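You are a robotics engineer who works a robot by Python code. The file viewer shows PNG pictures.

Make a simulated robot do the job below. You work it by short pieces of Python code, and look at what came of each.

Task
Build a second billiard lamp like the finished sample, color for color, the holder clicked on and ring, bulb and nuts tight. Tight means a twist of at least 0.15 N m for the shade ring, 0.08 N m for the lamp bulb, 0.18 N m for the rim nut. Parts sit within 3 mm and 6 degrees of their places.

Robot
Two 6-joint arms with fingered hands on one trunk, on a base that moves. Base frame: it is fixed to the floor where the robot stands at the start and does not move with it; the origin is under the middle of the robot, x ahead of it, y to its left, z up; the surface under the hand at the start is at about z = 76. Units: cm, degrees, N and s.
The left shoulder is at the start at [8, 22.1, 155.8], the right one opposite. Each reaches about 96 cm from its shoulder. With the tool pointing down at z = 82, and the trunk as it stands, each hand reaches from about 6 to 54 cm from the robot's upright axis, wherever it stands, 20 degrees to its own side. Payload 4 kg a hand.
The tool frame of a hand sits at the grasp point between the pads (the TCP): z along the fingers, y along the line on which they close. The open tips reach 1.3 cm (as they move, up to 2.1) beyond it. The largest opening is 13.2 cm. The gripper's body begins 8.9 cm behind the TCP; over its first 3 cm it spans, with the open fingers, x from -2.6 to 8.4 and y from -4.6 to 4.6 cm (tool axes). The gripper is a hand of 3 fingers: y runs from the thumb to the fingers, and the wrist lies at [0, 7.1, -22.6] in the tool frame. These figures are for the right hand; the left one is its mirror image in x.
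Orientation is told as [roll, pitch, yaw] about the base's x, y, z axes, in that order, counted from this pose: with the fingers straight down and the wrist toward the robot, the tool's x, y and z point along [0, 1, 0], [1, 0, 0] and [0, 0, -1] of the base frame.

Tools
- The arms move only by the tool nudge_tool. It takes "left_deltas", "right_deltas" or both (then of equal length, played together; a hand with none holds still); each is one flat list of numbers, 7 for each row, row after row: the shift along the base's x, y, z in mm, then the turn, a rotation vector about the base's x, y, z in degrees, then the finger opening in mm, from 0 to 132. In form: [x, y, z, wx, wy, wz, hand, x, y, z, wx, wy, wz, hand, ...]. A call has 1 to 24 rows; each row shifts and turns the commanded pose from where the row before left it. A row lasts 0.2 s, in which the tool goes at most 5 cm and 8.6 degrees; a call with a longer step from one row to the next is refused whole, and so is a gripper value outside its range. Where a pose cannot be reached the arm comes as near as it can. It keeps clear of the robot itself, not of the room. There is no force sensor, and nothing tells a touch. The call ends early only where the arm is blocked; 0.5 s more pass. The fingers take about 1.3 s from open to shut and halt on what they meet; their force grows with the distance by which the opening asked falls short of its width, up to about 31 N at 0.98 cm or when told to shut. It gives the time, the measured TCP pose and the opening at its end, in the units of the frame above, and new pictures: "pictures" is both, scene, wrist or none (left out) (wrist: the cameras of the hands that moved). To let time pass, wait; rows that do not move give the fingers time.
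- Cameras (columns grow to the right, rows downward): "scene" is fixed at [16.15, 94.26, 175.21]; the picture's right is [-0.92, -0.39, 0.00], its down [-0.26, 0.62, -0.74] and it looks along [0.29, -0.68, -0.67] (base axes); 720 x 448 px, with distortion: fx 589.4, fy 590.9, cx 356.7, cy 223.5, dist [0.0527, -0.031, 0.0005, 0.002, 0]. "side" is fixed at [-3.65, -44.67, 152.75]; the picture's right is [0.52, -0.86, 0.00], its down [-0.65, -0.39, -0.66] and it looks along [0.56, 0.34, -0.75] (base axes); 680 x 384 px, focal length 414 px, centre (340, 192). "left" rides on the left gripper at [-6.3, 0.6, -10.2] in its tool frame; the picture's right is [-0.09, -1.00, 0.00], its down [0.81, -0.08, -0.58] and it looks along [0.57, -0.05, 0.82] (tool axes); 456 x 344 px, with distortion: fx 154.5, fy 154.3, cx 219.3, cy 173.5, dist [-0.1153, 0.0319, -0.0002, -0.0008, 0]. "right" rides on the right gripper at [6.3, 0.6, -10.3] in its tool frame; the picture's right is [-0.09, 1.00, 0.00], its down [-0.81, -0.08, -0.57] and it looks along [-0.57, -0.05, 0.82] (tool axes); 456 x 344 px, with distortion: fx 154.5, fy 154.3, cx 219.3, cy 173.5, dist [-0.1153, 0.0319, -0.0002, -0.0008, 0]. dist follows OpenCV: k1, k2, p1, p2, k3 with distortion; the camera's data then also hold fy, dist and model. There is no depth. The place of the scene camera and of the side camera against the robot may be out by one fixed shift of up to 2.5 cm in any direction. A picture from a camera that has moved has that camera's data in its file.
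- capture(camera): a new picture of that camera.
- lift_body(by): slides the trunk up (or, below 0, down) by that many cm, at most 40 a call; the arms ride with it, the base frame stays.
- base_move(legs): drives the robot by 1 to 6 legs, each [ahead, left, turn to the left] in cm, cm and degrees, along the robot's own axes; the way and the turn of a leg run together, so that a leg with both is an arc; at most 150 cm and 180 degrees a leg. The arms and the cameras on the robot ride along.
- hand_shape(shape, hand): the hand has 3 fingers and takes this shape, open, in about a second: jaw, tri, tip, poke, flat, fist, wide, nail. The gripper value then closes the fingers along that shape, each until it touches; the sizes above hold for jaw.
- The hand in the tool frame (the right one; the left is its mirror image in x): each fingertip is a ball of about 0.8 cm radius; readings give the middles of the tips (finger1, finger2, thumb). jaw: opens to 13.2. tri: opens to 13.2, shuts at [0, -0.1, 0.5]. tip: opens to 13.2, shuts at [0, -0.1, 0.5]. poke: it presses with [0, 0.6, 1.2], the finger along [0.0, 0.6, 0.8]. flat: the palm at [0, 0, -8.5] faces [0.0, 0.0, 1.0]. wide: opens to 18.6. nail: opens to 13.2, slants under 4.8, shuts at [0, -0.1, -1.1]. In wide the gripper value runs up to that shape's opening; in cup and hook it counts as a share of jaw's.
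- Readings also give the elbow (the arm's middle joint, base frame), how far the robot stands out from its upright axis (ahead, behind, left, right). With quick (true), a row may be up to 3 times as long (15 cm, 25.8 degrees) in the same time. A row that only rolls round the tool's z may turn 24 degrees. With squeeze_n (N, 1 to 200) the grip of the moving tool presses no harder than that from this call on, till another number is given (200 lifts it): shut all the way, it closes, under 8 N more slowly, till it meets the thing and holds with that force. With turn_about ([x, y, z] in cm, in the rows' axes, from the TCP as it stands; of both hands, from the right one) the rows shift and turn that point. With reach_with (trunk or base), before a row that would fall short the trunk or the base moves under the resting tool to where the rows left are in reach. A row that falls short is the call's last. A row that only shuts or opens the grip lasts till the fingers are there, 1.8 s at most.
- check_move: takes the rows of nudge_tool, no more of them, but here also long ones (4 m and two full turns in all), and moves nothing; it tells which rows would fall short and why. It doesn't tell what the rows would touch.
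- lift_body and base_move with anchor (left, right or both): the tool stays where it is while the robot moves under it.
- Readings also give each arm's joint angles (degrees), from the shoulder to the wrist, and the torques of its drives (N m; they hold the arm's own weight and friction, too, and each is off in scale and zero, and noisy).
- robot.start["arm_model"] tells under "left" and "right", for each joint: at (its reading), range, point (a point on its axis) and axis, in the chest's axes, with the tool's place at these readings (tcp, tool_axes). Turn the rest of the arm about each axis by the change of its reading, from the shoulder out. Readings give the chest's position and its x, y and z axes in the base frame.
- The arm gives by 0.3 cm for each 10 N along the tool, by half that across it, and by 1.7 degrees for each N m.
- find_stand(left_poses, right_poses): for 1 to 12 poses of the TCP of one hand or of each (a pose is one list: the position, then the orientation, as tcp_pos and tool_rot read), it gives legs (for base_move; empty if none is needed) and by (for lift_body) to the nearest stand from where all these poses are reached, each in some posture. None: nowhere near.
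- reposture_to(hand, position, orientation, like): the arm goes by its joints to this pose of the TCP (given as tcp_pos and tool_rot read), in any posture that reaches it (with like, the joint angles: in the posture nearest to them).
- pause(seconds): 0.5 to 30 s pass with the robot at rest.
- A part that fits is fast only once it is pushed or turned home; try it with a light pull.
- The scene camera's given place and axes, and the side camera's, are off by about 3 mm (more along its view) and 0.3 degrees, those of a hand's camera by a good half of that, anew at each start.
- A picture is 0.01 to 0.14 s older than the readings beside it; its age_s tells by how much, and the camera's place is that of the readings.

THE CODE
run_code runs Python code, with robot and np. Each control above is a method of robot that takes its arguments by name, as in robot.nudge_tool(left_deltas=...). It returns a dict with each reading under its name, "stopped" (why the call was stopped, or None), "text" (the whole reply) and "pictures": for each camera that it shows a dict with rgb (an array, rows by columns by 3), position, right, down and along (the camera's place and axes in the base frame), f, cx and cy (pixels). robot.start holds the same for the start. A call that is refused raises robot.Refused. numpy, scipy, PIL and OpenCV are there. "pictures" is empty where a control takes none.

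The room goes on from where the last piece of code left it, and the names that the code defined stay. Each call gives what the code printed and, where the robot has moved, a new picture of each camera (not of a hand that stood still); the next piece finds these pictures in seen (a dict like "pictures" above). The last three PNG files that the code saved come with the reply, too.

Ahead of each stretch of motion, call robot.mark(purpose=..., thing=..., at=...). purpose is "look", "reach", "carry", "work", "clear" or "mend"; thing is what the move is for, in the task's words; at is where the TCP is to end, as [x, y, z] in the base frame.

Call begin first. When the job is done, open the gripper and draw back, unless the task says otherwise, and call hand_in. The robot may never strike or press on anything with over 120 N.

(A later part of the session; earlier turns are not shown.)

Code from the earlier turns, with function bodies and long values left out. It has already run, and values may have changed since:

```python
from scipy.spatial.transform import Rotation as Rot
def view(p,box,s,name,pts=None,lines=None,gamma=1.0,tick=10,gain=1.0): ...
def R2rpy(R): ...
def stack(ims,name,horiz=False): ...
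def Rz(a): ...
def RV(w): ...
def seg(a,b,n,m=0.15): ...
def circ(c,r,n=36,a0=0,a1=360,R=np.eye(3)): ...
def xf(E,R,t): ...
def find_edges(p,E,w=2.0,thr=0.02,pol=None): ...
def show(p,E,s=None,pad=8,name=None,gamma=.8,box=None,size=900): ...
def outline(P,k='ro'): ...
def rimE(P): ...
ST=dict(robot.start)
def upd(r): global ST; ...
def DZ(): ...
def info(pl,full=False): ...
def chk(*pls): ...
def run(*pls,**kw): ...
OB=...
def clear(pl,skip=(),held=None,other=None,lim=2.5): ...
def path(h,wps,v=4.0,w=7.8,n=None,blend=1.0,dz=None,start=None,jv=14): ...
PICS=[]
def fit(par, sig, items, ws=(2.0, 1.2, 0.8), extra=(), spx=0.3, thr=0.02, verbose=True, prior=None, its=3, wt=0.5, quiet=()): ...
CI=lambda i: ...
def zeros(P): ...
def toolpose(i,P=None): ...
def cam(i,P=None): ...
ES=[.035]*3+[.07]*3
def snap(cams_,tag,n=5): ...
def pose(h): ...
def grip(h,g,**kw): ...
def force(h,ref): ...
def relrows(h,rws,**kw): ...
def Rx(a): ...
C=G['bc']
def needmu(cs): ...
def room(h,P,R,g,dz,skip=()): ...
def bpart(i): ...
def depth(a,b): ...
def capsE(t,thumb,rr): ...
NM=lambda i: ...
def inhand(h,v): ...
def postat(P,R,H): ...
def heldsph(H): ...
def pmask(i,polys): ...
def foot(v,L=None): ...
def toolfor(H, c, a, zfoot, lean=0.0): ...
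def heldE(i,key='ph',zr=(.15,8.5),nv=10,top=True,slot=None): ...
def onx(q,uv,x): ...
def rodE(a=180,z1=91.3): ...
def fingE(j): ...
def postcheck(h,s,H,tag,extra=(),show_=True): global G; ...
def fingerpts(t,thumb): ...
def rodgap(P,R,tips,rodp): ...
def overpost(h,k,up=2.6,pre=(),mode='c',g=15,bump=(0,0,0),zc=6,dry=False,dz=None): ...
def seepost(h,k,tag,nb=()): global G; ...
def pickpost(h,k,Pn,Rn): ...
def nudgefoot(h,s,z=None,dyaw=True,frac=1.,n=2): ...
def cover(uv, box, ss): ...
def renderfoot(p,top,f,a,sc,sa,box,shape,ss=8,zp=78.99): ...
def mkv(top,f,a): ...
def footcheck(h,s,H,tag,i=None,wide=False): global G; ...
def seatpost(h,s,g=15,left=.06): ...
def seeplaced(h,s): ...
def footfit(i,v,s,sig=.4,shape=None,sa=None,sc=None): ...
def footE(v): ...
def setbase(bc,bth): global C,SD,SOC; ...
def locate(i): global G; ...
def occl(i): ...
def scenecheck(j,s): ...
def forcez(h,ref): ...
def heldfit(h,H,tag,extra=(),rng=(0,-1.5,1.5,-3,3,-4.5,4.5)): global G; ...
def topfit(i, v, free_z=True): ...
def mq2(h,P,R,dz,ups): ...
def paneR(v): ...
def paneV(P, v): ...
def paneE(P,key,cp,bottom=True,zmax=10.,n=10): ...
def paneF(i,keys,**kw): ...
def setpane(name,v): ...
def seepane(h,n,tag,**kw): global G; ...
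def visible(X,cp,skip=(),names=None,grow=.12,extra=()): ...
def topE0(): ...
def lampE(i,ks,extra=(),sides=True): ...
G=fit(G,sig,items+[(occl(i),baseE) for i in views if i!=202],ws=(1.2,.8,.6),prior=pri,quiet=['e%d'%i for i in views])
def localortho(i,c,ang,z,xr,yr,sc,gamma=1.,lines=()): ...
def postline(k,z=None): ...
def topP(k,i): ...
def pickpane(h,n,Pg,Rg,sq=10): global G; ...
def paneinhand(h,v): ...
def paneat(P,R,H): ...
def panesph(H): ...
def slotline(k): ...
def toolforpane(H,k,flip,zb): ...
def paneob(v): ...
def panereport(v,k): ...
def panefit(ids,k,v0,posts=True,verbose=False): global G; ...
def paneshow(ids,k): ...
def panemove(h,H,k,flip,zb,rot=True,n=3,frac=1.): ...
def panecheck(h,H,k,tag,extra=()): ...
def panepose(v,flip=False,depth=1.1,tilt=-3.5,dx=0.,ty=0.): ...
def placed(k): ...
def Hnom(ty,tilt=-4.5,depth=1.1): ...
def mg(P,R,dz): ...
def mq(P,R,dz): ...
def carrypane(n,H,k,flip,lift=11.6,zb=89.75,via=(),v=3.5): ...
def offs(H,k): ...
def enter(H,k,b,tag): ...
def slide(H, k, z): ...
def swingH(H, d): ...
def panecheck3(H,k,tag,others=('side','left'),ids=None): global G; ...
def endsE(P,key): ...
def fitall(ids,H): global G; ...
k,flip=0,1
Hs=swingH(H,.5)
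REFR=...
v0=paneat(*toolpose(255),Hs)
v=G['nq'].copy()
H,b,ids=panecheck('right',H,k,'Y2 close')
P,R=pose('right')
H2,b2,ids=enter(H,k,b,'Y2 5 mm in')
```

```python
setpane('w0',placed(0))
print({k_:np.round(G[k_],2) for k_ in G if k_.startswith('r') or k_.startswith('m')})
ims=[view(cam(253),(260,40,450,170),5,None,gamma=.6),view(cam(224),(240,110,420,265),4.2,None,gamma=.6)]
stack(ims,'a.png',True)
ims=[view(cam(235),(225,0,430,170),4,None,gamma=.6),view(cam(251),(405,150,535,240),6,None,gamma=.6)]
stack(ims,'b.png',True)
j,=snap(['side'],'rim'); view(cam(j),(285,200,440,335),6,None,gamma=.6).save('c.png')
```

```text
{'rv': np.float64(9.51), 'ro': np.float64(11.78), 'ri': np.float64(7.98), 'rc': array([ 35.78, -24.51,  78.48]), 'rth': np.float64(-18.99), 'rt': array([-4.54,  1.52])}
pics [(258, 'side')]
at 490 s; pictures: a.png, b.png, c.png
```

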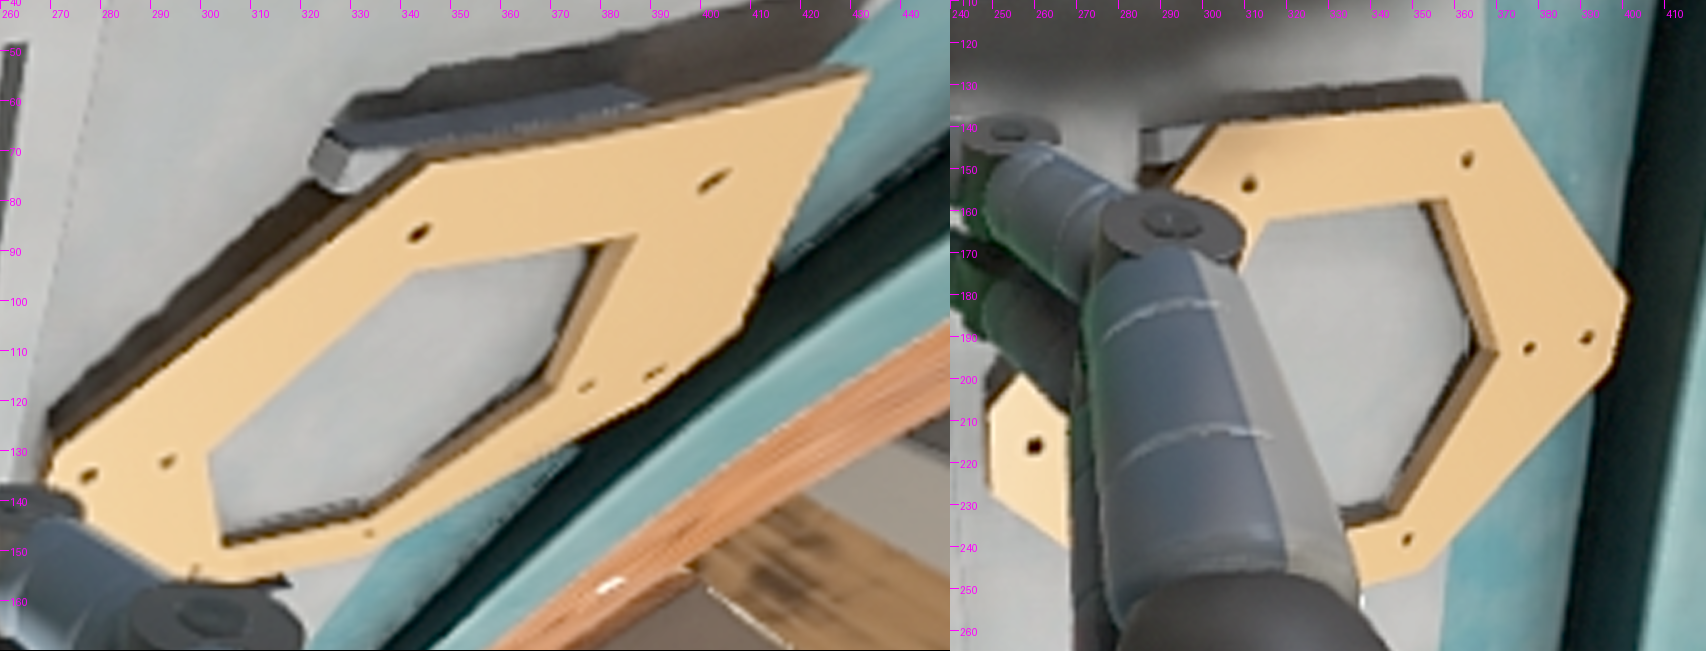

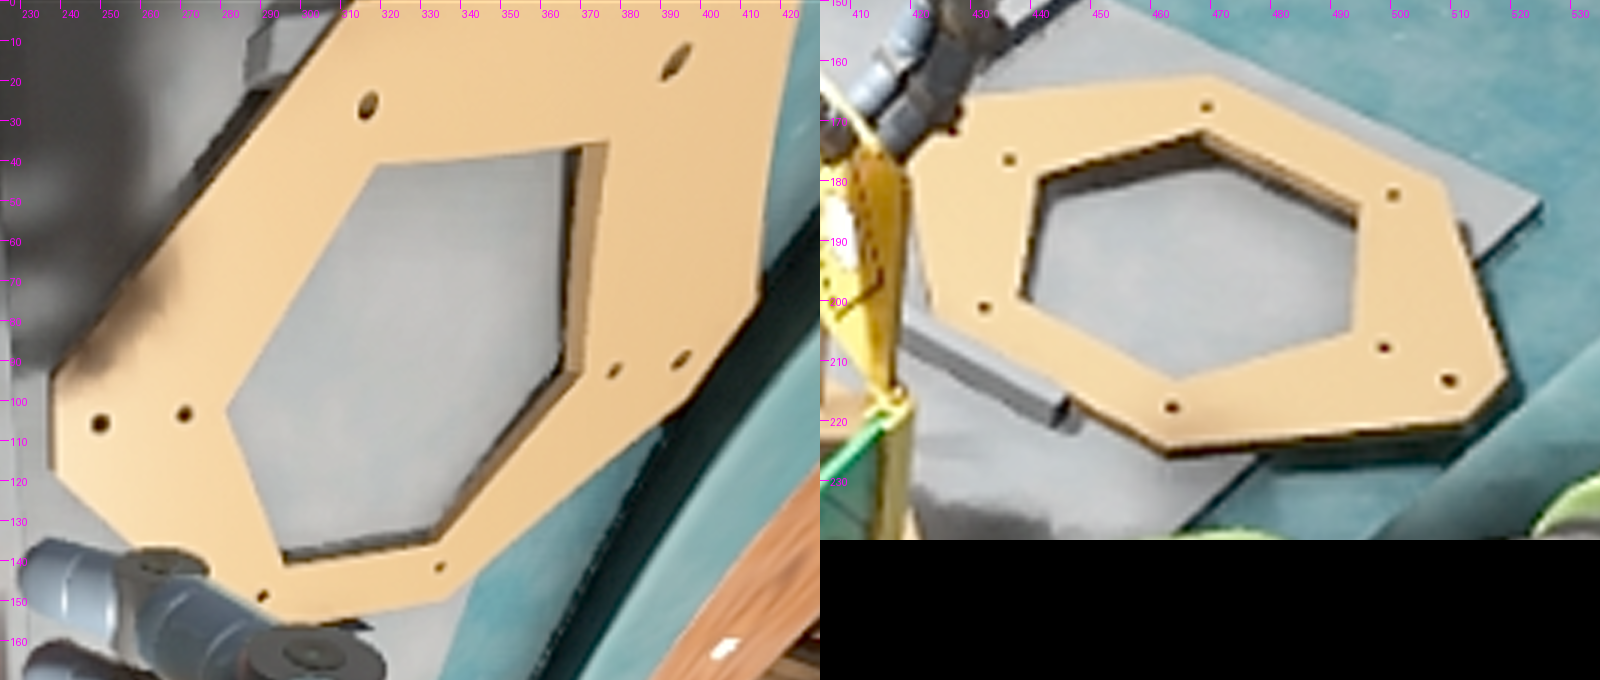

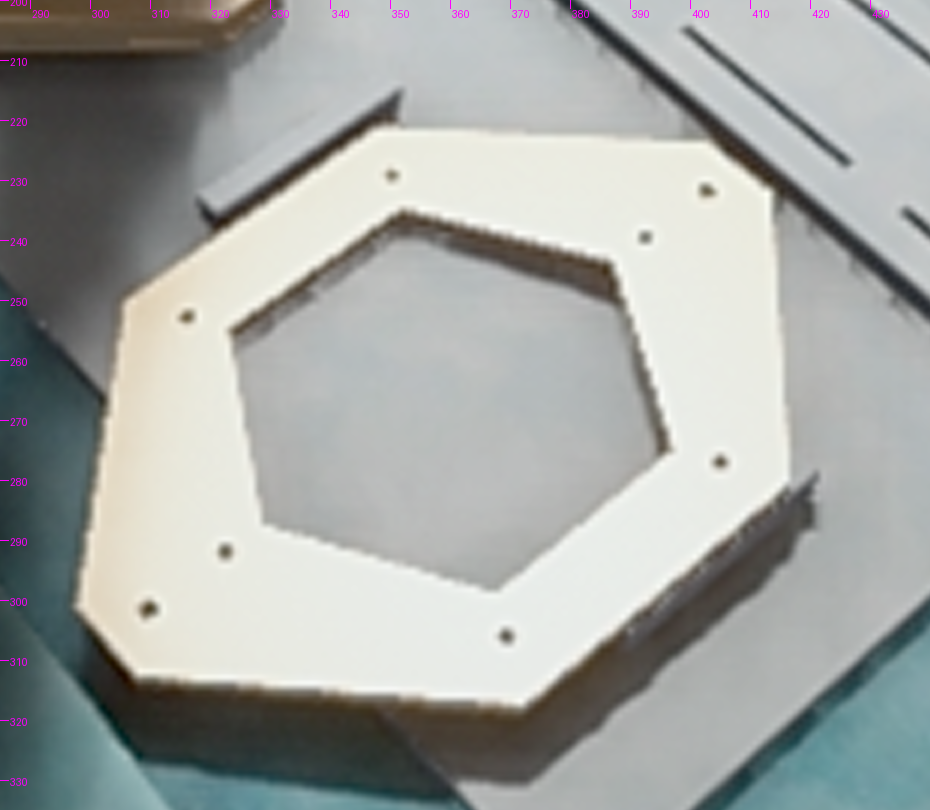

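```python
print(outline(G).round(2)); print(OB['rim'],OB['rodL'],OB['rodR'],OB['rail'])
RT=.85
def rimR(P=None):
    P=G if P is None else P; return RV(np.r_[P['rt'],0])@Rz(P['rth'])
B0=np.c_[[-1,0,0],[0,1,0],[0,0,-1.]]     # tool axes in the rim's axes: y toward the rim's centre
def rimgrip(dx=0.,tilt=0.,dzz=0.):
    Rr=rimR(); return G['rc']+Rr@[dx,-8.55,dzz],Rr@B0@Rx(tilt)
Pg,Rg=rimgrip(); print(Pg,R2rpy(Rg),[(dz,[mq(Pg+[0,0,u],Rg,dz) for u in (0,5,15)]) for dz in (-8,DZ(),0)])
Rl=Rz(G['bth']); Pp=np.r_[C[:2],89.85]+Rl@[0,-8.55,0]; Rp=Rl@B0; print(Pp,R2rpy(Rp),[(dz,[mq(Pp+[0,0,u],Rp,dz) for u in (0,3,6)]) for dz in (-8,DZ(),0)])
P,R=pose('right')
pl=path('right',[(P+[0,0,5.5],R,20,'c',2.),(Pg+[0,0,4.5],Rg,52,'h',None,[6,-5,13])],v=4,start=(P,R,np.array(ST['right_joint angles']),20)); info(pl,True); clear(pl)
```

```text
[[ 14.19  -1.59   0.  ]
 [ 14.19   1.59   0.  ]
 [  5.89  10.2    0.  ]
 [ -5.89  10.2    0.  ]
 [-14.19   1.59   0.  ]
 [-14.19  -1.59   0.  ]
 [ -5.89 -10.2    0.  ]
 [  5.89 -10.2    0.  ]]
('p', array([[ 48.74326617, -30.55346863,  78.43063814],
       [ 49.77633011, -27.53234038,  78.43063814],
       [ 44.69710917, -16.67080651,  78.43063814],
       [ 33.51956017, -12.84868382,  78.43063814],
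       [ 22.85329248, -18.32610448,  78.43063814],
       [ 21.82022854, -21.34723273,  78.43063814],
       [ 26.89944948, -32.2087666 ,  78.43063814],
       [ 38.07699848, -36.03088929,  78.43063814]]), 79.3) ('c', array([53.51987487, 16.06478871, 78.99      ]), 91.5, 0.3) ('c', array([47.04012513, -8.49478871, 78.99      ]), 91.5, 0.3) ('p', [(45, 60), (-5, -63), (-15, -59), (32, 65)], 80.5)
[ 33.01094971 -32.56490065  79.19380887] [-3.59033594e-02  4.78540507e+00  7.10129759e+01] [(-8, [(21, 94), (15, 104), (4, 120)]), (np.float64(-4.009999999999991), [(26, 85), (20, 96), (8, 114)]), (0, [(31, 75), (25, 88), (13, 107)])]
[58.54710185  1.6038244  89.85      ] [  0.     0.   165.22] [(-8, [(42, 74), (40, 79), (37, 83)]), (np.float64(-4.009999999999991), [(46, 67), (43, 72), (40, 78)]), (0, [(51, 57), (47, 64), (44, 71)])]
right 35 rows; max step 34.5 mm 7.6 deg min margin 5 max dq 9 end q [  4. -14.   0.  96. -43. -94. -73.] max tilt 35
   [56.1  9.6 87.9] [ -21.   -5. -133.] 20 [-24.  32.   0.  43.  37. -53. 149.]
   [56.1  9.6 88.4] [ -21.   -5. -133.] 20 [-24.  31.   0.  45.  37. -54. 150.]
   [56.1  9.6 89.9] [ -21.   -5. -133.] 20 [-24.  30.   0.  50.  35. -57. 152.]
   [56.1  9.6 91.8] [ -21.   -5. -133.] 20 [-24.  29.   0.  55.  34. -60. 155.]
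   [56.3  8.6 93.7] [ -20.   -5. -131.] 21 [-23.  28.   0.  60.  33. -64. 154.]
   [56.6  6.1 95.5] [ -17.   -3. -126.] 22 [-21.  26.   0.  67.  33. -70. 149.]
   [56.8  3.2 97.3] [ -13.   -2. -120.] 23 [-19.  24.   0.  73.  34. -76. 142.]
   [56.7  0.2 98.9] [ -10.   -1. -113.] 25 [-17.  22.   0.  80.  35. -82. 134.]
   [ 56.2  -2.6 100.2] [  -6.   -1. -107.] 27 [-14.  19.   0.  86.  36. -87. 127.]
   [ 55.5  -5.3 101.2] [  -2.   -1. -100.] 29 [-12.  17.   0.  92.  37. -92. 120.]
   [ 54.7  -7.8 101.8] [  2.  -1. -94.] 30 [-10.  14.   0.  97.  37. -96. 112.]
   [ 53.8 -10.1 101.9] [  6.  -3. -88.] 32 [ -8.  11.   0. 101.  37. -99. 104.]
   [ 53.  -12.2 101.8] [ 10.  -5. -82.] 34 [  -6.    8.    0.  104.   36. -102.   95.]
   [ 52.3 -14.2 101.5] [ 13.  -9. -76.] 35 [  -4.    6.    0.  107.   34. -104.   86.]
   [ 51.7 -16.1 101.1] [ 15. -13. -71.] 36 [  -3.    3.    0.  109.   32. -106.   77.]
   [ 51.2 -17.8 100.7] [ 16. -17. -65.] 37 [  -2.    1.    0.  111.   28. -107.   69.]
   [ 50.7 -19.4 100.2] [ 16. -22. -59.] 39 [  -1.   -1.    0.  112.   24. -108.   60.]
   [ 50.3 -20.8  99.6] [ 15. -26. -52.] 40 [  -0.   -2.    0.  113.   20. -109.   51.]
   [ 49.8 -22.1  99. ] [ 13. -29. -45.] 41 [   1.   -4.    0.  113.   16. -109.   42.]
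   [ 49.3 -23.2  98.3] [ 10. -32. -37.] 42 [   1.   -5.    0.  113.   11. -110.   34.]
   [ 48.7 -24.2  97.6] [  6. -34. -28.] 42 [   2.   -6.    0.  113.    7. -110.   25.]
   [ 48.1 -25.1  96.8] [  2. -35. -19.] 43 [   2.   -7.    0.  112.    3. -109.   17.]
   [ 47.5 -25.8  95.9] [ -3. -35. -10.] 44 [   2.   -8.    0.  112.   -2. -109.    9.]
   [ 46.7 -26.5  94.9] [ -7. -34.  -1.] 45 [   3.   -9.    0.  111.   -6. -108.    1.]
   [ 45.9 -27.   93.8] [-10. -32.   8.] 46 [   3.  -10.    0.  110.  -10. -107.   -7.]
   [ 44.9 -27.6  92.7] [-13. -29.  15.] 46 [   3.  -10.    0.  109.  -14. -106.  -14.]
   [ 43.9 -28.   91.6] [-15. -25.  23.] 47 [   3.  -11.    0.  108.  -17. -105.  -21.]
   [ 42.8 -28.5  90.4] [-15. -21.  30.] 48 [   4.  -11.    0.  106.  -21. -104.  -29.]
   [ 41.6 -29.   89.2] [-15. -17.  36.] 48 [   4.  -12.    0.  105.  -24. -103.  -35.]
   [ 40.4 -29.5  88.1] [-14. -13.  42.] 49 [   4.  -12.    0.  103.  -28. -101.  -42.]
   [ 39.  -30.   87.1] [-13.  -9.  48.] 50 [   4.  -13.    0.  102.  -31. -100.  -49.]
   [ 37.6 -30.6  86.1] [-10.  -5.  54.] 50 [  4. -13.   0. 100. -34. -99. -55.]
   [ 36.1 -31.2  85.2] [-8. -2. 59.] 51 [  4. -13.   0.  99. -37. -97. -61.]
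   [ 34.6 -31.9  84.4] [-4.  2. 65.] 51 [  4. -14.   0.  97. -40. -96. -68.]
   [ 33.4 -32.4  83.9] [-1.  4. 69.] 52 [  4. -14.   0.  96. -42. -95. -72.]
   [ 33.  -32.6  83.7] [-0.  5. 71.] 52 [  4. -14.   0.  96. -43. -94. -73.]
  clear right {'bulb2': (2.0, 'finger', 0), 's1': (1.7, 'finger', 0), 's0': (1.9, 'finger', 2), 'w0': (0.7, 'finger', 0)}
at 490 s; pictures: none, as the robot has not moved
```

```python
robot.mark(purpose='clear',thing='yellow pane',at=[56.1,9.6,93.4])
grip('right',20)
robot.mark(purpose='reach',thing='rim',at=[float(x) for x in Pg])
P,R=pose('right')
pl=path('right',[(P+[0,0,5.5],R,20,'c',2.),(Pg+[0,0,3.5],Rg,52,'h',None,[6,-5,13])],v=4); chk(pl)
if run(pl):
    i,=snap(['right'],'rim hover'); mc=CI(i)
    G=fit(G,{'e%d'%i:ES},[(mc,rimE)],prior=zeros(G)); print(ST['right_fingertips'])
    show(cam(i),rimE(G),box=(100,0,456,344),size=1100,name='a.png')
```

```text
right width 2.2 tips [[1.17, 1.79, 0.42], [-1.21, 1.73, 0.5], [-0.04, -1.94, 0.42]] tcp [56.07, 9.63, 87.83] [-21.3, -5.1, -133.0]
every row is in reach
right fingertips at the last pose, as now bent (base frame): [[46.7, -26.2, 91.9], [46.9, -28.6, 92.3], [43.6, -28.1, 90.4]]
  right at [ 33.02 -32.74  82.77] [-0.3, 5.0, 71.2] err [ 0.01 -0.18  0.08] [-0.3 -0.2  0.2] w 5.12
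pics [(259, 'right')]
n,med: 70:0.10
   e259 [ 0.08  0.04 -0.07 -0.06  0.01 -0.04] +- [0.01 0.01 0.02 0.06 0.06 0.06]
[[1.16, 3.29, 0.46], [-1.24, 3.31, 0.51], [0.0, -3.38, 0.43]]
at 499 s; pictures: scene, right, side, a.png
```

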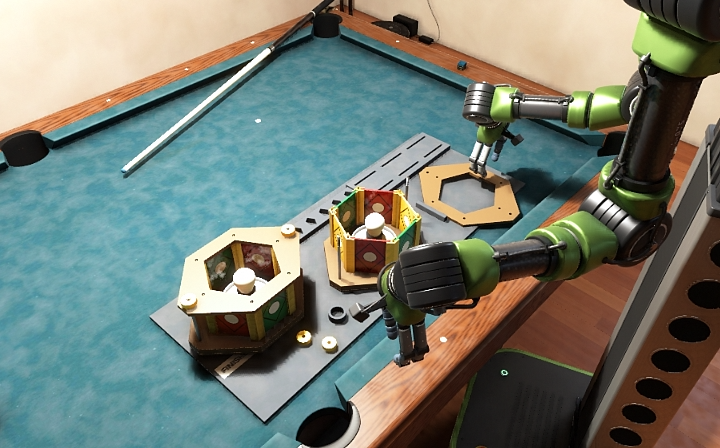

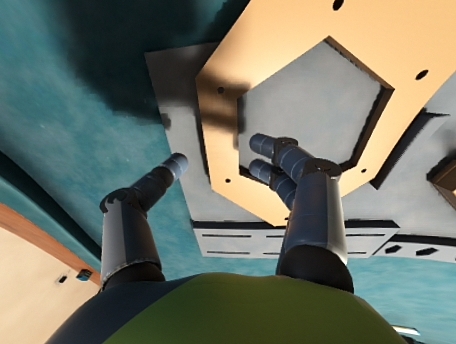

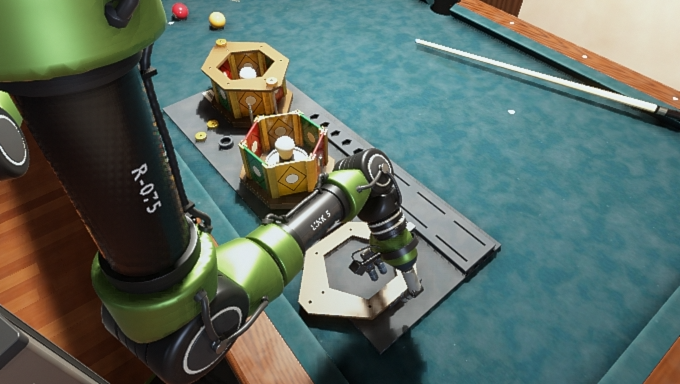

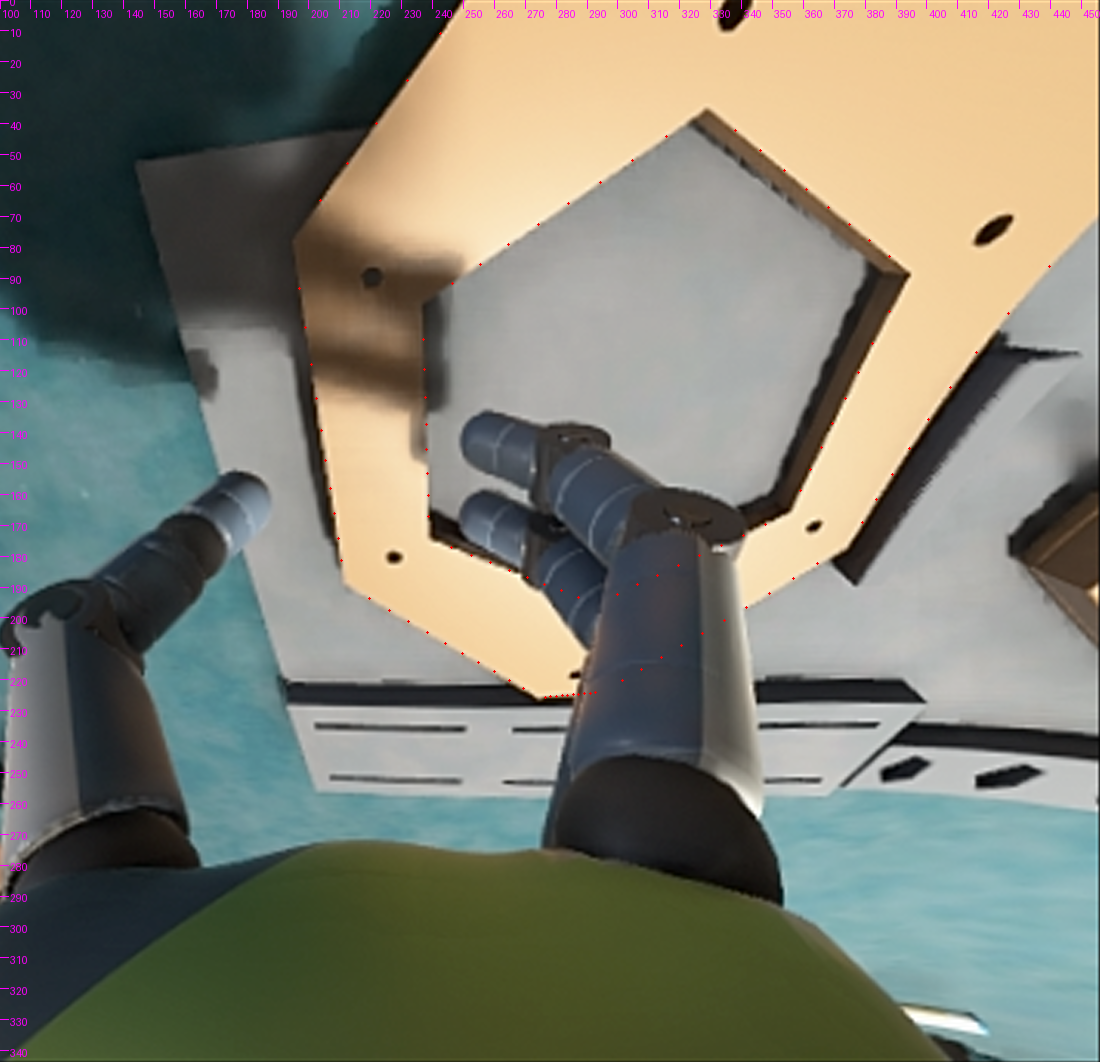

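```python
G['rT']=.85; G['rh']=.3; G['rH']=.36
hx=np.array([Rz(60*k_)@[G['ri'],0,0] for k_ in range(6)])
def rimB(P):
    E=np.vstack([seg(hx[1]+[0,0,-P['rT']],hx[2]+[0,0,-P['rT']],12,.1),seg(hx[2]+[0,0,-P['rT']],hx[3]+[0,0,-P['rT']],12,.1)])
    return xf(E,rimR(P),P['rc'])
def holesE(P,ks=range(6),rods=(0,1)):
    E=[circ(Rz(60*k_)@[P['rv'],0,0],P['rh'],10) for k_ in ks]+[circ(np.array([12.7*(1-2*r_),0,0]),P['rH'],10) for r_ in rods]
    return xf(np.vstack(E),rimR(P),P['rc'])
for t0 in (.6,.85,1.1):
    G['rT']=t0; Q=fit(G,{'rT':.3},[(CI(259),rimB)],ws=(2,1.2,.8))
Q=fit(G,{'rh':.1},[(CI(259),lambda P:holesE(P,(1,2,4,5),()))]); G['rh']=Q['rh']
Q=fit(G,{'rh':.1,'rH':.1},[(CI(235),holesE)]); G['rH']=Q['rH']
G['rT']=.8
stack([show(cam(259),np.vstack([rimB(G),holesE(G,(2,),())]),size=800,gamma=.7),show(cam(259),holesE(G,(4,),()),size=400,gamma=.7),show(cam(235),holesE(G,(0,),(0,)),size=500,gamma=.7)],'a.png',True)
```

```text
n,med: 20:0.17
   rT 0.788 +- [0.01]
n,med: 20:0.18
   rT 0.789 +- [0.01]
n,med: 13:0.19
   rT 1.162 +- [0.02]
n,med: 38:0.15
   rh 0.303 +- [0.01]
n,med: 69:0.16
   rh 0.297 +- [0.01]
   rH 0.33 +- [0.02]
at 499 s; pictures: a.png
```

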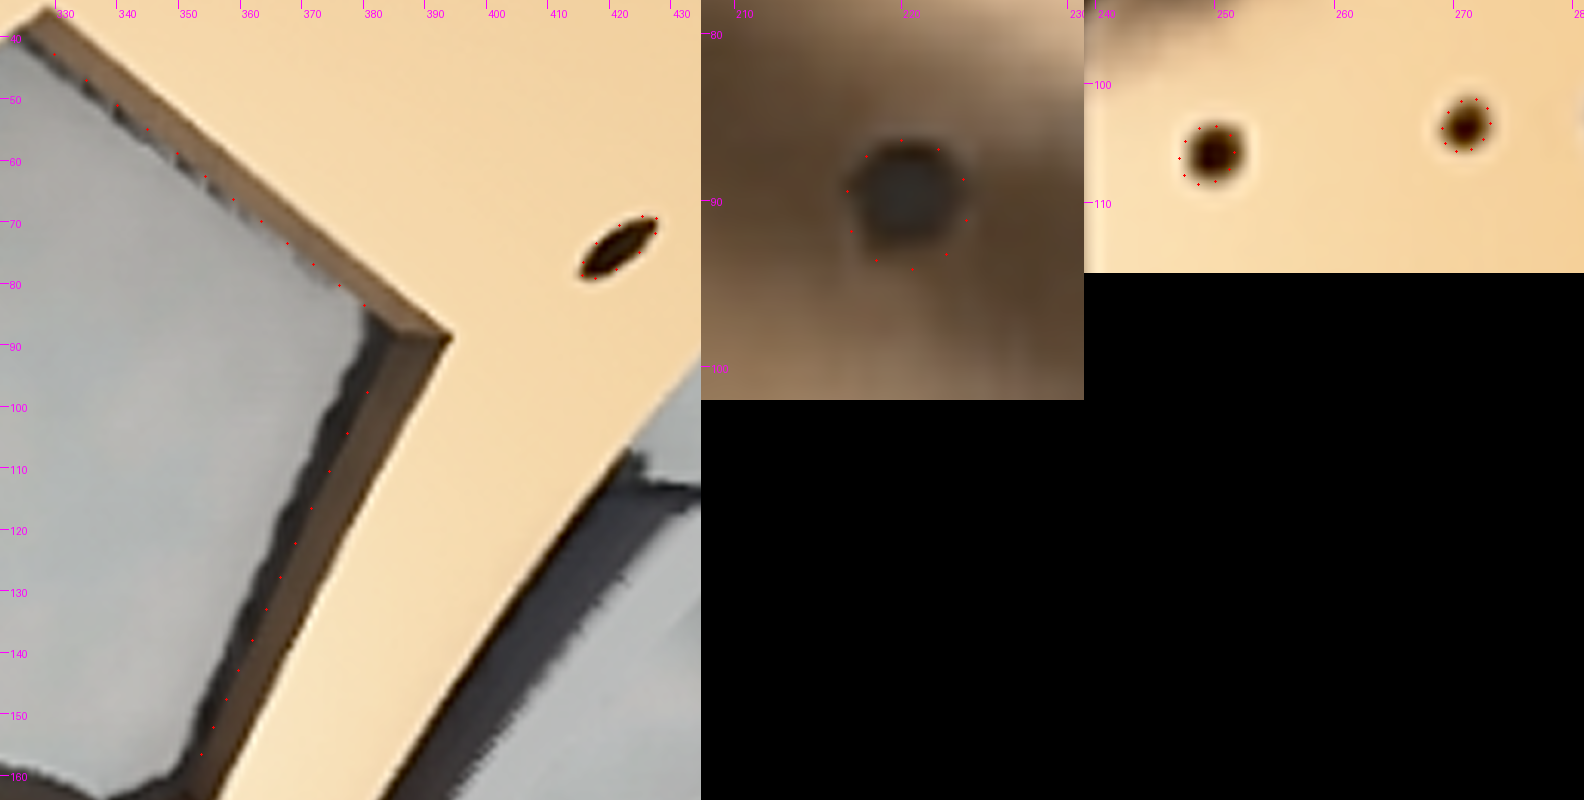

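```python
G['rT']=.8; G['rh']=.3; G['rH']=.35
Pg,Rg=rimgrip(dzz=.04); Pt_,Rt_=toolpose(259); P,R=pose('right'); d=Pg-Pt_; print(d.round(2))
dw=np.degrees(Rot.from_matrix(Rg@Rt_.T).as_rotvec()); print(dw.round(2))
dd=d*10; dd[:2]*=.8
relrows('right',[[dd[0]*.5,dd[1]*.5,dd[2]*.2,0,0,0,52],[dd[0]*.5,dd[1]*.5,dd[2]*.32,0,0,0,52],[0,0,dd[2]*.28,0,0,0,52],[0,0,dd[2]*.2,0,0,0,52]])
def rimrel(i):
    global G
    G=fit(G,{'e%d'%i:ES},[(CI(i),rimE)],prior=zeros(G),verbose=False); P,R=toolpose(i); tp=np.array(PICS[i]['st']['right_fingertips'])
    print('tips in rim axes',((tp@R.T+P-G['rc'])@rimR()).round(2).tolist())
i,=snap(['right'],'rim astride'); rimrel(i); print(force('right',PICS[259]['st']))
```

```text
[-0.08  0.08 -3.51]
[ 0.36  0.13 -0.07]
pics [(260, 'right')]
tips in rim axes [[-1.18, -5.32, -0.49], [1.22, -5.3, -0.53], [-0.01, -11.99, -0.41]]
F [-0.3  1.8  1.6] M [-0.18 -0.05  0.02] dtq [ 0.91 -0.05 -0.31 -0.06  0.08  0.01]
at 501 s; pictures: scene, right, side
```

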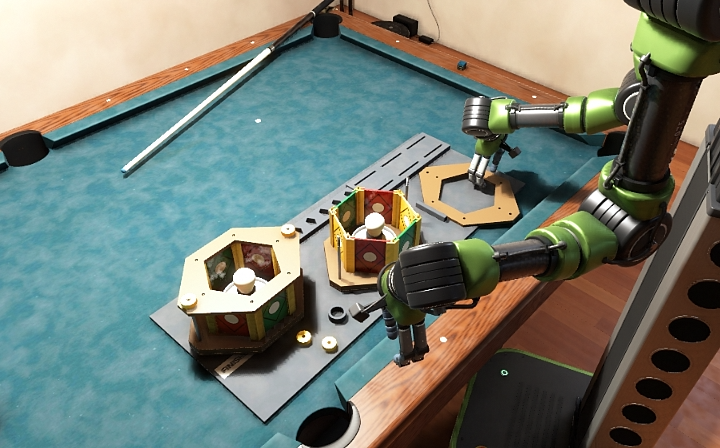

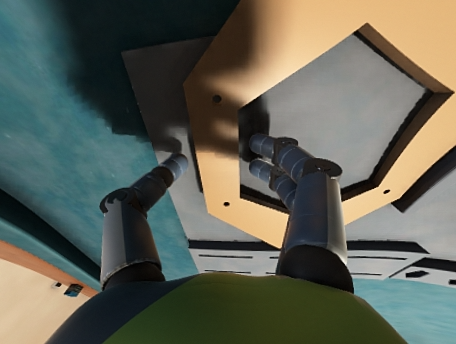

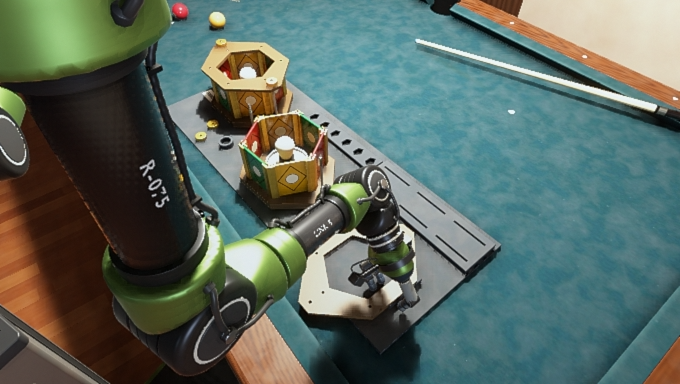

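```python
grip('right',0,squeeze_n=30)
i,=snap(['right'],'rim gripped')
print(force('right',PICS[260]['st']))
RIM0={k_:np.copy(G[k_]) for k_ in ('rc','rt','rth')}
Q=fit(G,{'rc':[.3,.3,.2],'rt':[1,1],'rth':1.},[(CI(i),rimE)],ws=(2.5,1.5,1,.8))
P,R=toolpose(i); tp=np.array(ST['right_fingertips']); print(((tp@R.T+P-Q['rc'])@rimR(Q)).round(2))
show(cam(i),rimE(Q),box=(130,0,456,280),size=1000,name='a.png')
```

```text
right width 3.05 tips [[1.2, 2.12, 0.46], [-1.22, 2.18, 0.48], [-0.01, -2.12, 0.33]] tcp [32.97, -32.54, 79.2] [-0.3, 4.9, 71.2]
pics [(261, 'right')]
F [ 0.4 -0.6 -3.5] M [-0.06  0.09 -0.05] dtq [ 0.    0.24  1.21 -0.11 -0.07 -0.04]
n,med: 59:0.07
   rc [ 35.79 -24.45  78.55] +- [0.01 0.01 0.01]
   rt [-4.54  1.53] +- [0.1 0.1]
   rth -18.931 +- [0.1]
[[ -1.23  -6.5   -0.56]
 [  1.19  -6.43  -0.57]
 [ -0.02 -10.73  -0.41]]
at 502 s; pictures: scene, right, side, a.png
```

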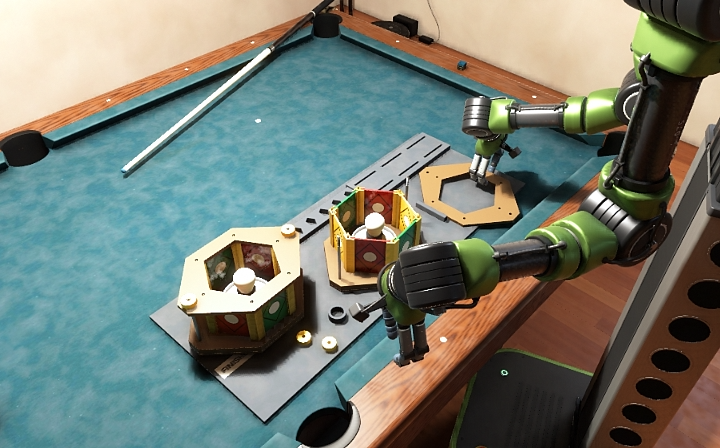

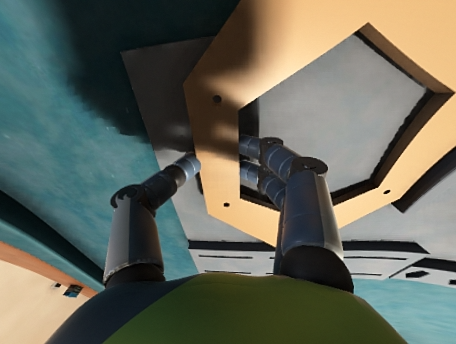

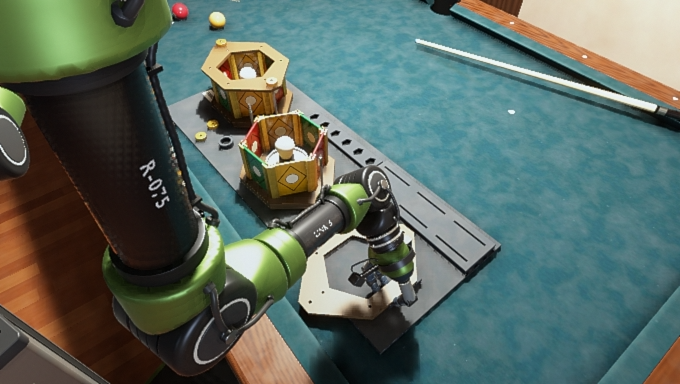

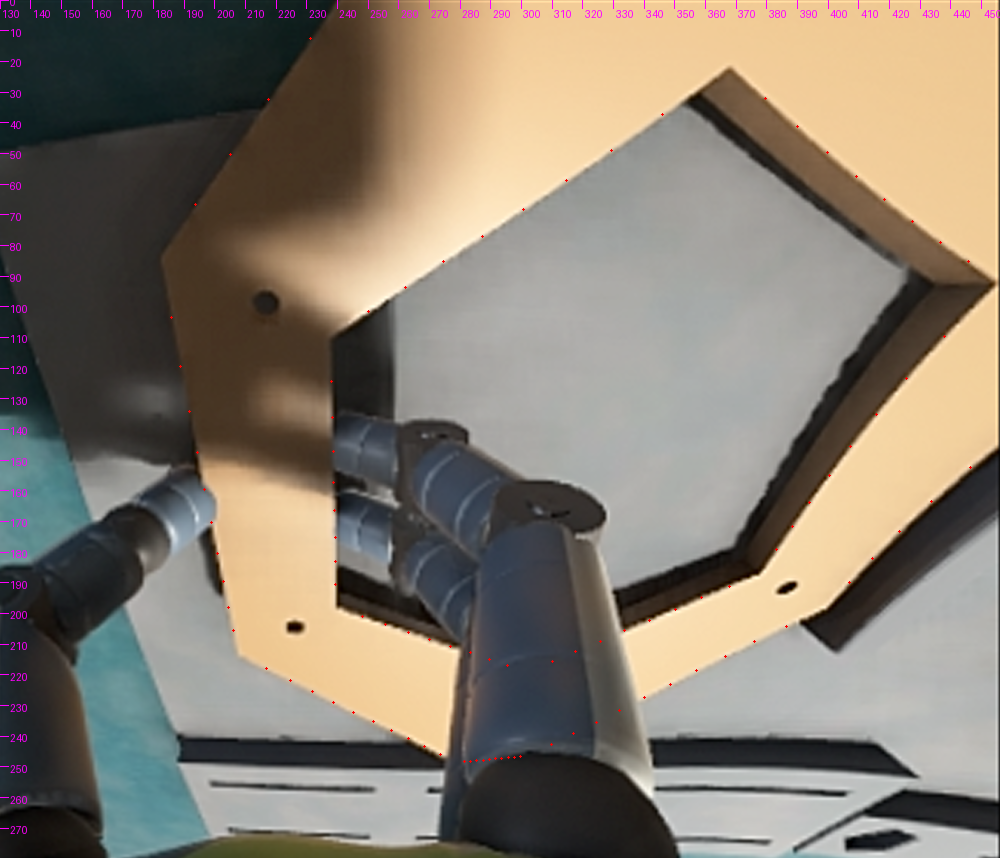

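```python
def rimhand(P,R,Q): return R.T@(Q['rc']-P),R.T@rimR(Q)
def rimat(P,R,Hr):
    Rr=R@Hr[1]; th=np.degrees(np.arctan2(Rr[1,0],Rr[0,0]))
    for _ in range(5): rv=np.degrees(Rot.from_matrix(Rr@Rz(-th)).as_rotvec()); th+=rv[2]
    rv=np.degrees(Rot.from_matrix(Rr@Rz(-th)).as_rotvec()); return {'rc':P+R@Hr[0],'rt':rv[:2],'rth':th}
def rimfit(i,Hr,sags=(0,1.5,3,5),sig=None):
    global G
    P,R=toolpose(i); best=None
    for a in sags:
        D=Rx(a); c=np.array([0,0,.4]); Hh=(c+D@(Hr[0]-c),D@Hr[1]); Q=dict(G); Q.update(rimat(P,R,Hh))
        Q=fit(Q,sig or {'rc':[.3,.3,.4],'rt':[2,2],'rth':1.},[(CI(i),rimE)],ws=(3,2,1.2,.8),verbose=False)
        m,nn,ok,bb=find_edges(cam(i,Q),rimE(Q),.45); sc_=(np.minimum(bb,.3)*ok).sum()
        if best is None or sc_>best[0]: best=(sc_,Q,ok.sum())
    Q=best[1]; Hn=rimhand(P,R,Q)
    print('score %.1f n %d'%(best[0],best[2]),'in hand: band',(Hn[0]+Hn[1]@[0,-8.55,0]).round(2),'rot',np.degrees(Rot.from_matrix(Hn[1]@B0.T).as_rotvec()).round(2),'| rim',Q['rc'].round(2),Q['rt'].round(2),round(Q['rth'],2))
    for k_ in ('rc','rt','rth'): G[k_]=Q[k_]
    return Hn
Hr=rimfit(261,rimhand(*toolpose(261),Q),(0,))
robot.mark(purpose='carry',thing='rim',at=[58.55,1.6,89.85])
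relrows('right',[[0,0,3,0,0,0,0],[0,0,6,0,0,0,0],[0,0,9,0,0,0,0],[0,0,8,0,0,0,0],[0,0,4,0,0,0,0]])
i,=snap(['right'],'rim lifted'); Hr=rimfit(i,Hr); print(ST['right_fingertips'],ST['right_width'],force('right',PICS[260]['st']))
show(cam(i),rimE(G),box=(130,0,456,280),size=900,name='a.png')
```

```text
score 14.3 n 59 in hand: band [-0.03  0.06 -0.09] rot [-0.19  0.23  0.06] | rim [ 35.79 -24.45  78.55] [-4.54  1.53] -18.94
pics [(262, 'right')]
score 7.9 n 34 in hand: band [-0.09  0.2   0.13] rot [ 4.64 -0.29 -0.08] | rim [ 35.72 -24.42  80.66] [-9.42  2.82] -18.78
[[1.22, 2.23, 0.61], [-1.25, 2.27, 0.63], [0.01, -2.02, 0.17]] 3.01 F [ 0.4 -2.1 -5.6] M [-0.14  0.14 -0.06] dtq [-0.16  0.63  2.13  0.13 -0.04 -0.07]
at 504 s; pictures: scene, right, side, a.png
```

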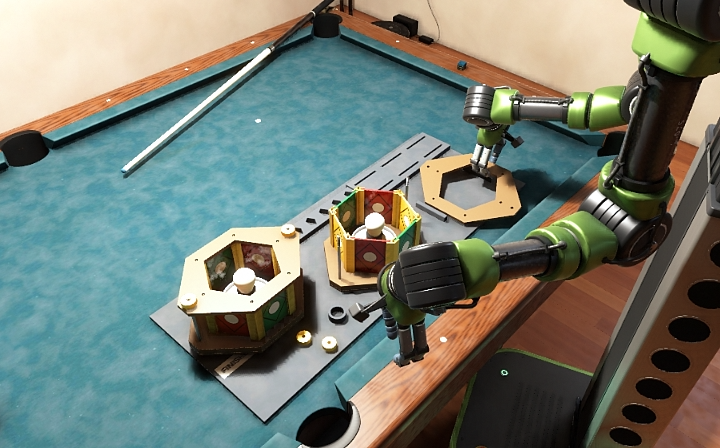

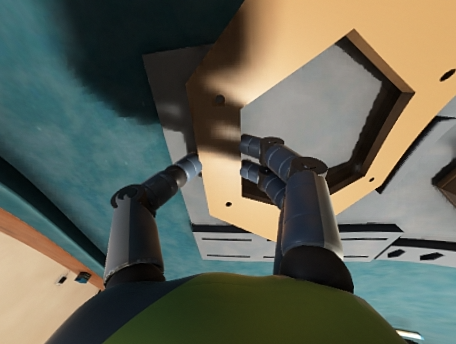

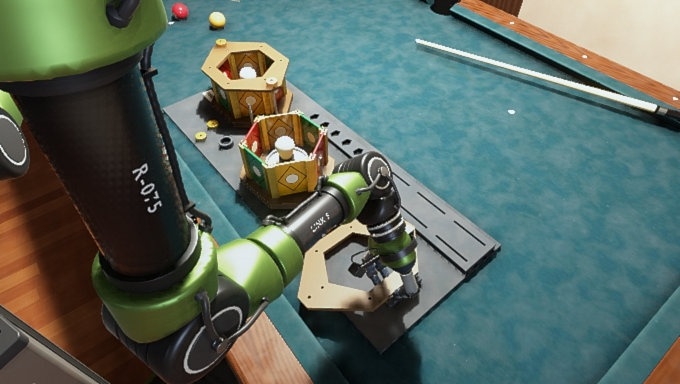

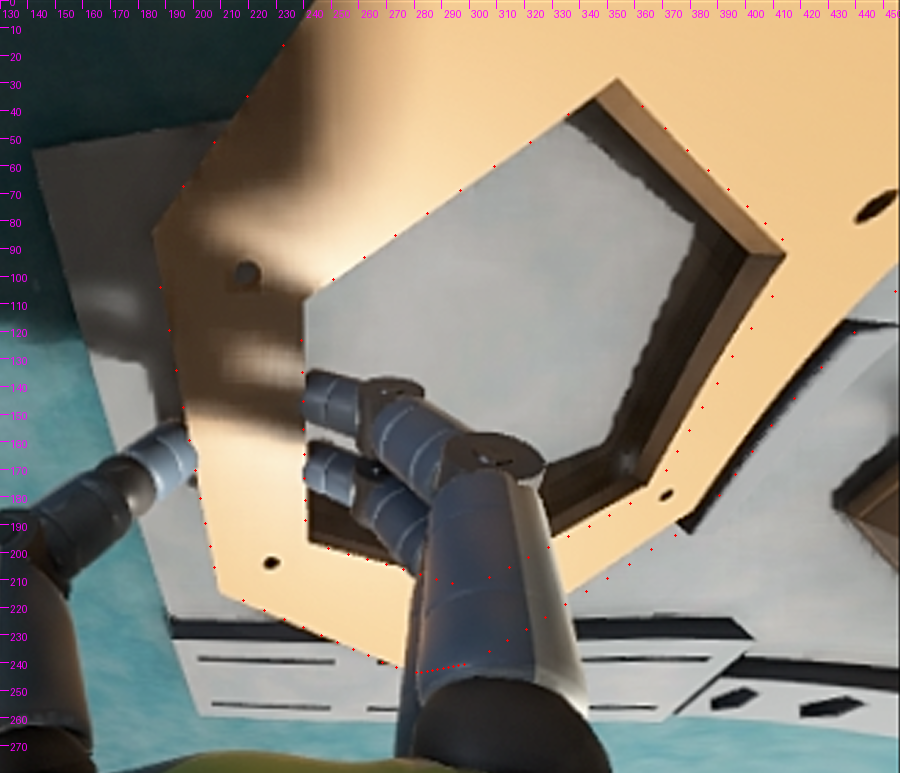

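```python
Hr0=rimfit(261,rimhand(*toolpose(261),Q),(0,))
Hr=rimfit(262,Hr0,(6,7,8,9,10)); print('far edge underside',(G['rc']+rimR()@[0,10.2,-.8]).round(2))
P,R=toolpose(262); tp=np.array(ST['right_fingertips']); print(((tp@R.T+P-G['rc'])@rimR()).round(2))
jj=snap(['scene','side'],'rim lifted')
stack([show(cam(262),rimE(G),box=(130,0,456,280),size=800)]+[show(cam(j),rimE(G),size=500) for j in jj],'a.png',True)
```

```text
score 14.3 n 59 in hand: band [-0.03  0.06 -0.09] rot [-0.19  0.23  0.06] | rim [ 35.79 -24.45  78.55] [-4.54  1.53] -18.94
score 14.8 n 55 in hand: band [-0.03  0.24 -0.07] rot [6.68 0.3  0.04] | rim [ 35.68 -24.4   80.56] [-11.16   4.04] -18.92
far edge underside [ 38.85 -15.11  77.68]
[[ -1.25  -6.5   -0.45]
 [  1.22  -6.45  -0.45]
 [ -0.04 -10.77  -0.5 ]]
pics [(263, 'scene'), (264, 'side')]
at 504 s; pictures: a.png
```

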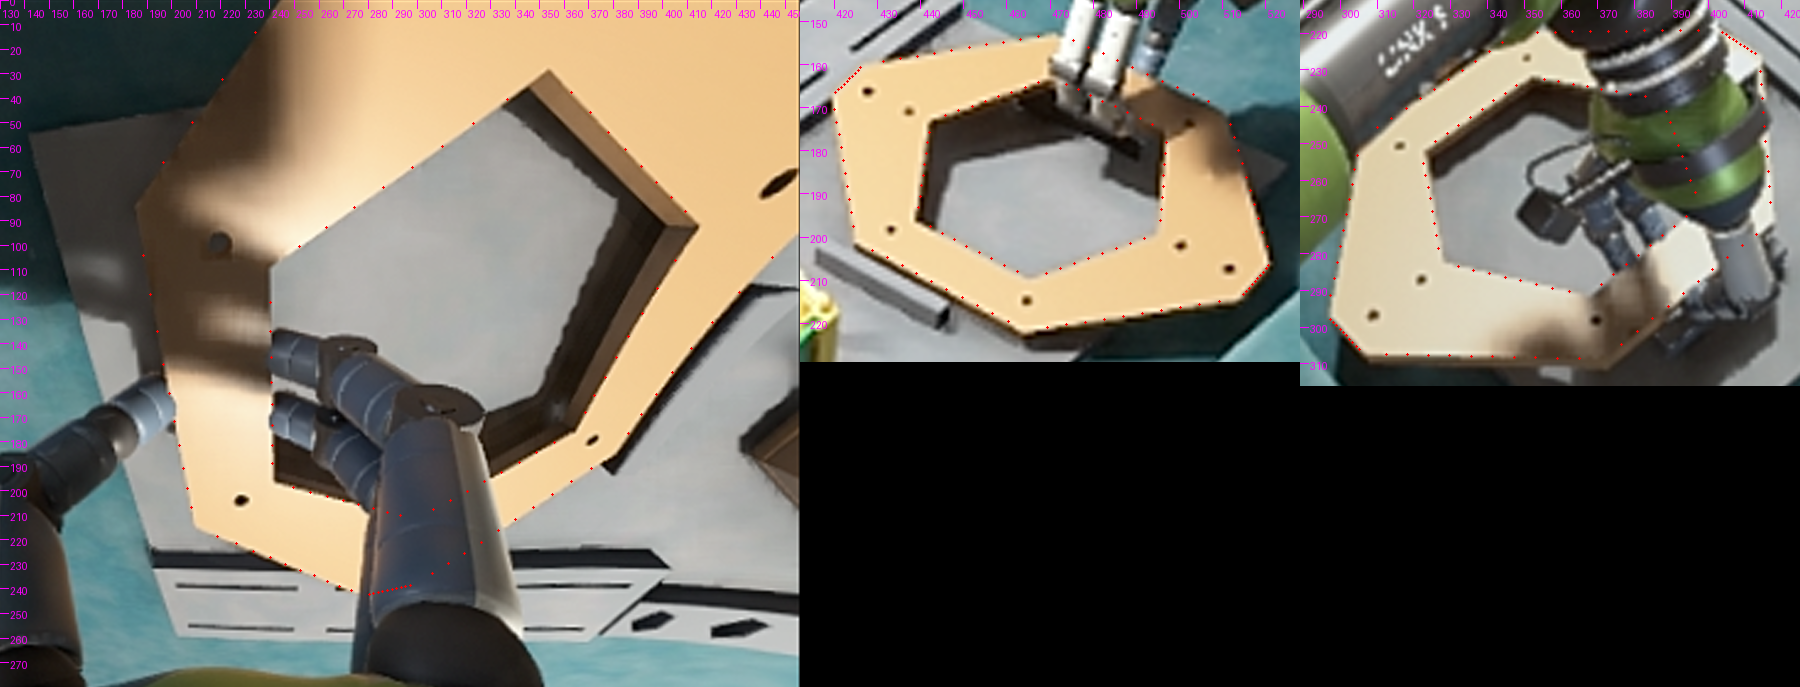

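```python
def rimsph(Hr):
    pts=[]; o=outline(G)
    for a in range(8):
        for f in np.linspace(0,1,7)[:-1]: p=o[a]*(1-f)+o[(a+1)%8]*f; pts+= [p*.97,p*.8]
    pts=np.array(pts)+[0,0,-.4]; return [np.r_[Hr[0]+Hr[1]@p,.45] for p in pts]
def toolforrim(Hr,c,th,rt=(0,0)):
    R=RV(np.r_[rt,0])@Rz(th)@Hr[1].T; return np.array(c,float)-R@Hr[0],R
OB['rimsup']=OB.pop('rim'); OB['rimsup']=('p',OB['rimsup'][1],77.0)
P,R=pose('right'); P1,R1_=toolforrim(Hr,[37,-22.5,94.0],25)
pl=path('right',[(P1,R1_,0,'c',None,[-1,-1,1.5])],v=2.2,w=5.5,blend=1.5); info(pl); clear(pl,held=rimsph(Hr))
P2,R2_=toolforrim(Hr,[C[0],C[1],94.0],G['bth'])
pl2=path('right',[(P2,R2_,0,'c',None,[0,0,1.5])],v=2.6,w=5.5,blend=1.5,start=(P1,R1_,pl['q'][-1],0)); info(pl2); clear(pl2,held=rimsph(Hr)); chk(pl)
print(np.array([rimat(p_,r_,Hr)['rc'] for p_,r_ in zip(pl['P'],pl['R'])]).round(1))
```

```text
right 12 rows; max step 17.8 mm 5.0 deg min margin 23 max dq 6 end q [   8.  -11.    0.  112.  -27.  -82. -124.] max tilt 7
  clear right {'tray': (0.9, 'held', 0), 'prack': (2.3, 'held', 0), 'rimsup': (0.7, 'held', 0)}
right 18 rows; max step 24.7 mm 3.3 deg min margin 31 max dq 5 end q [ -28.   23.    0.   71.  -23.  -69. -134.] max tilt 7
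  clear right {'rodR': (1.8, 'held', 18), 'rodL': (1.8, 'held', 18)}
every row is in reach
right fingertips at the last pose, as now bent (base frame): [[38.7, -28.8, 93.5], [40.9, -27.8, 93.5], [41.6, -32.2, 93.4]]
[[ 35.7 -24.4  80.6]
 [ 35.6 -24.4  80.9]
 [ 35.5 -24.3  82. ]
 [ 35.4 -24.2  83.6]
 [ 35.3 -24.1  85.4]
 [ 35.3 -23.9  87.1]
 [ 35.4 -23.7  88.7]
 [ 35.5 -23.5  90.1]
 [ 35.8 -23.2  91.4]
 [ 36.2 -23.   92.5]
 [ 36.6 -22.7  93.4]
 [ 36.9 -22.6  93.8]
 [ 37.  -22.5  94. ]]
at 504 s; pictures: scene, side
```

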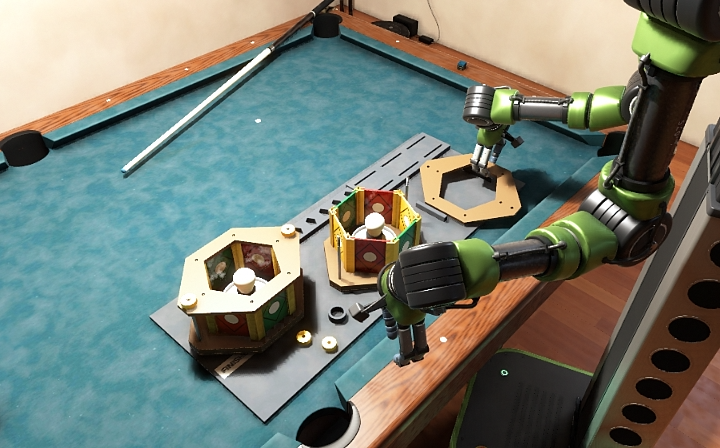

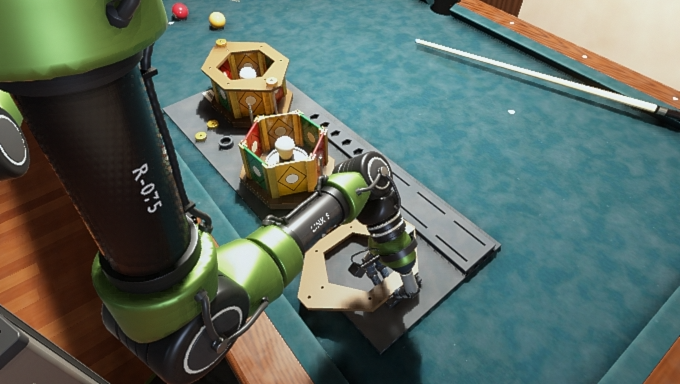

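```python
upd(robot.pause(seconds=2))
i,=snap(['right'],'rim creep'); H1=rimfit(i,Hr,(0,1)); dsag=np.degrees(Rot.from_matrix(H1[1]@Hr[1].T).as_rotvec()); print(dsag.round(2),ST['right_fingertips'])
if abs(dsag[0])<.4:
    Hr=H1
    if run(pl):
        i,=snap(['right'],'rim raised'); Hr=rimfit(i,Hr,(0,1,2,-1)); print(ST['right_fingertips'])
        show(cam(i),rimE(G),box=(130,0,456,280),size=800,name='a.png')
```

```text
pics [(265, 'right')]
score 15.1 n 57 in hand: band [-0.03  0.23 -0.08] rot [6.54 0.26 0.03] | rim [ 35.84 -24.44  80.51] [-11.02   3.85] -18.96
[-0.14 -0.04 -0.01] [[1.18, 2.33, 0.55], [-1.25, 2.27, 0.63], [0.04, -2.07, 0.31]]
  right at [ 40.8  -30.42  93.88] [-0.5, -6.7, 115.0] err [ 0.12  0.05 -0.02] [ 0.1 -0.2 -0.1] w 2.97
pics [(266, 'right')]
score 13.9 n 57 in hand: band [-0.03  0.18 -0.07] rot [6.38 0.78 0.19] | rim [ 37.15 -22.49  94.03] [0.21 0.42] 24.79
[[1.2, 2.07, 0.48], [-1.13, 2.2, 0.59], [0.04, -2.07, 0.31]]
at 509 s; pictures: scene, right, side, a.png
```

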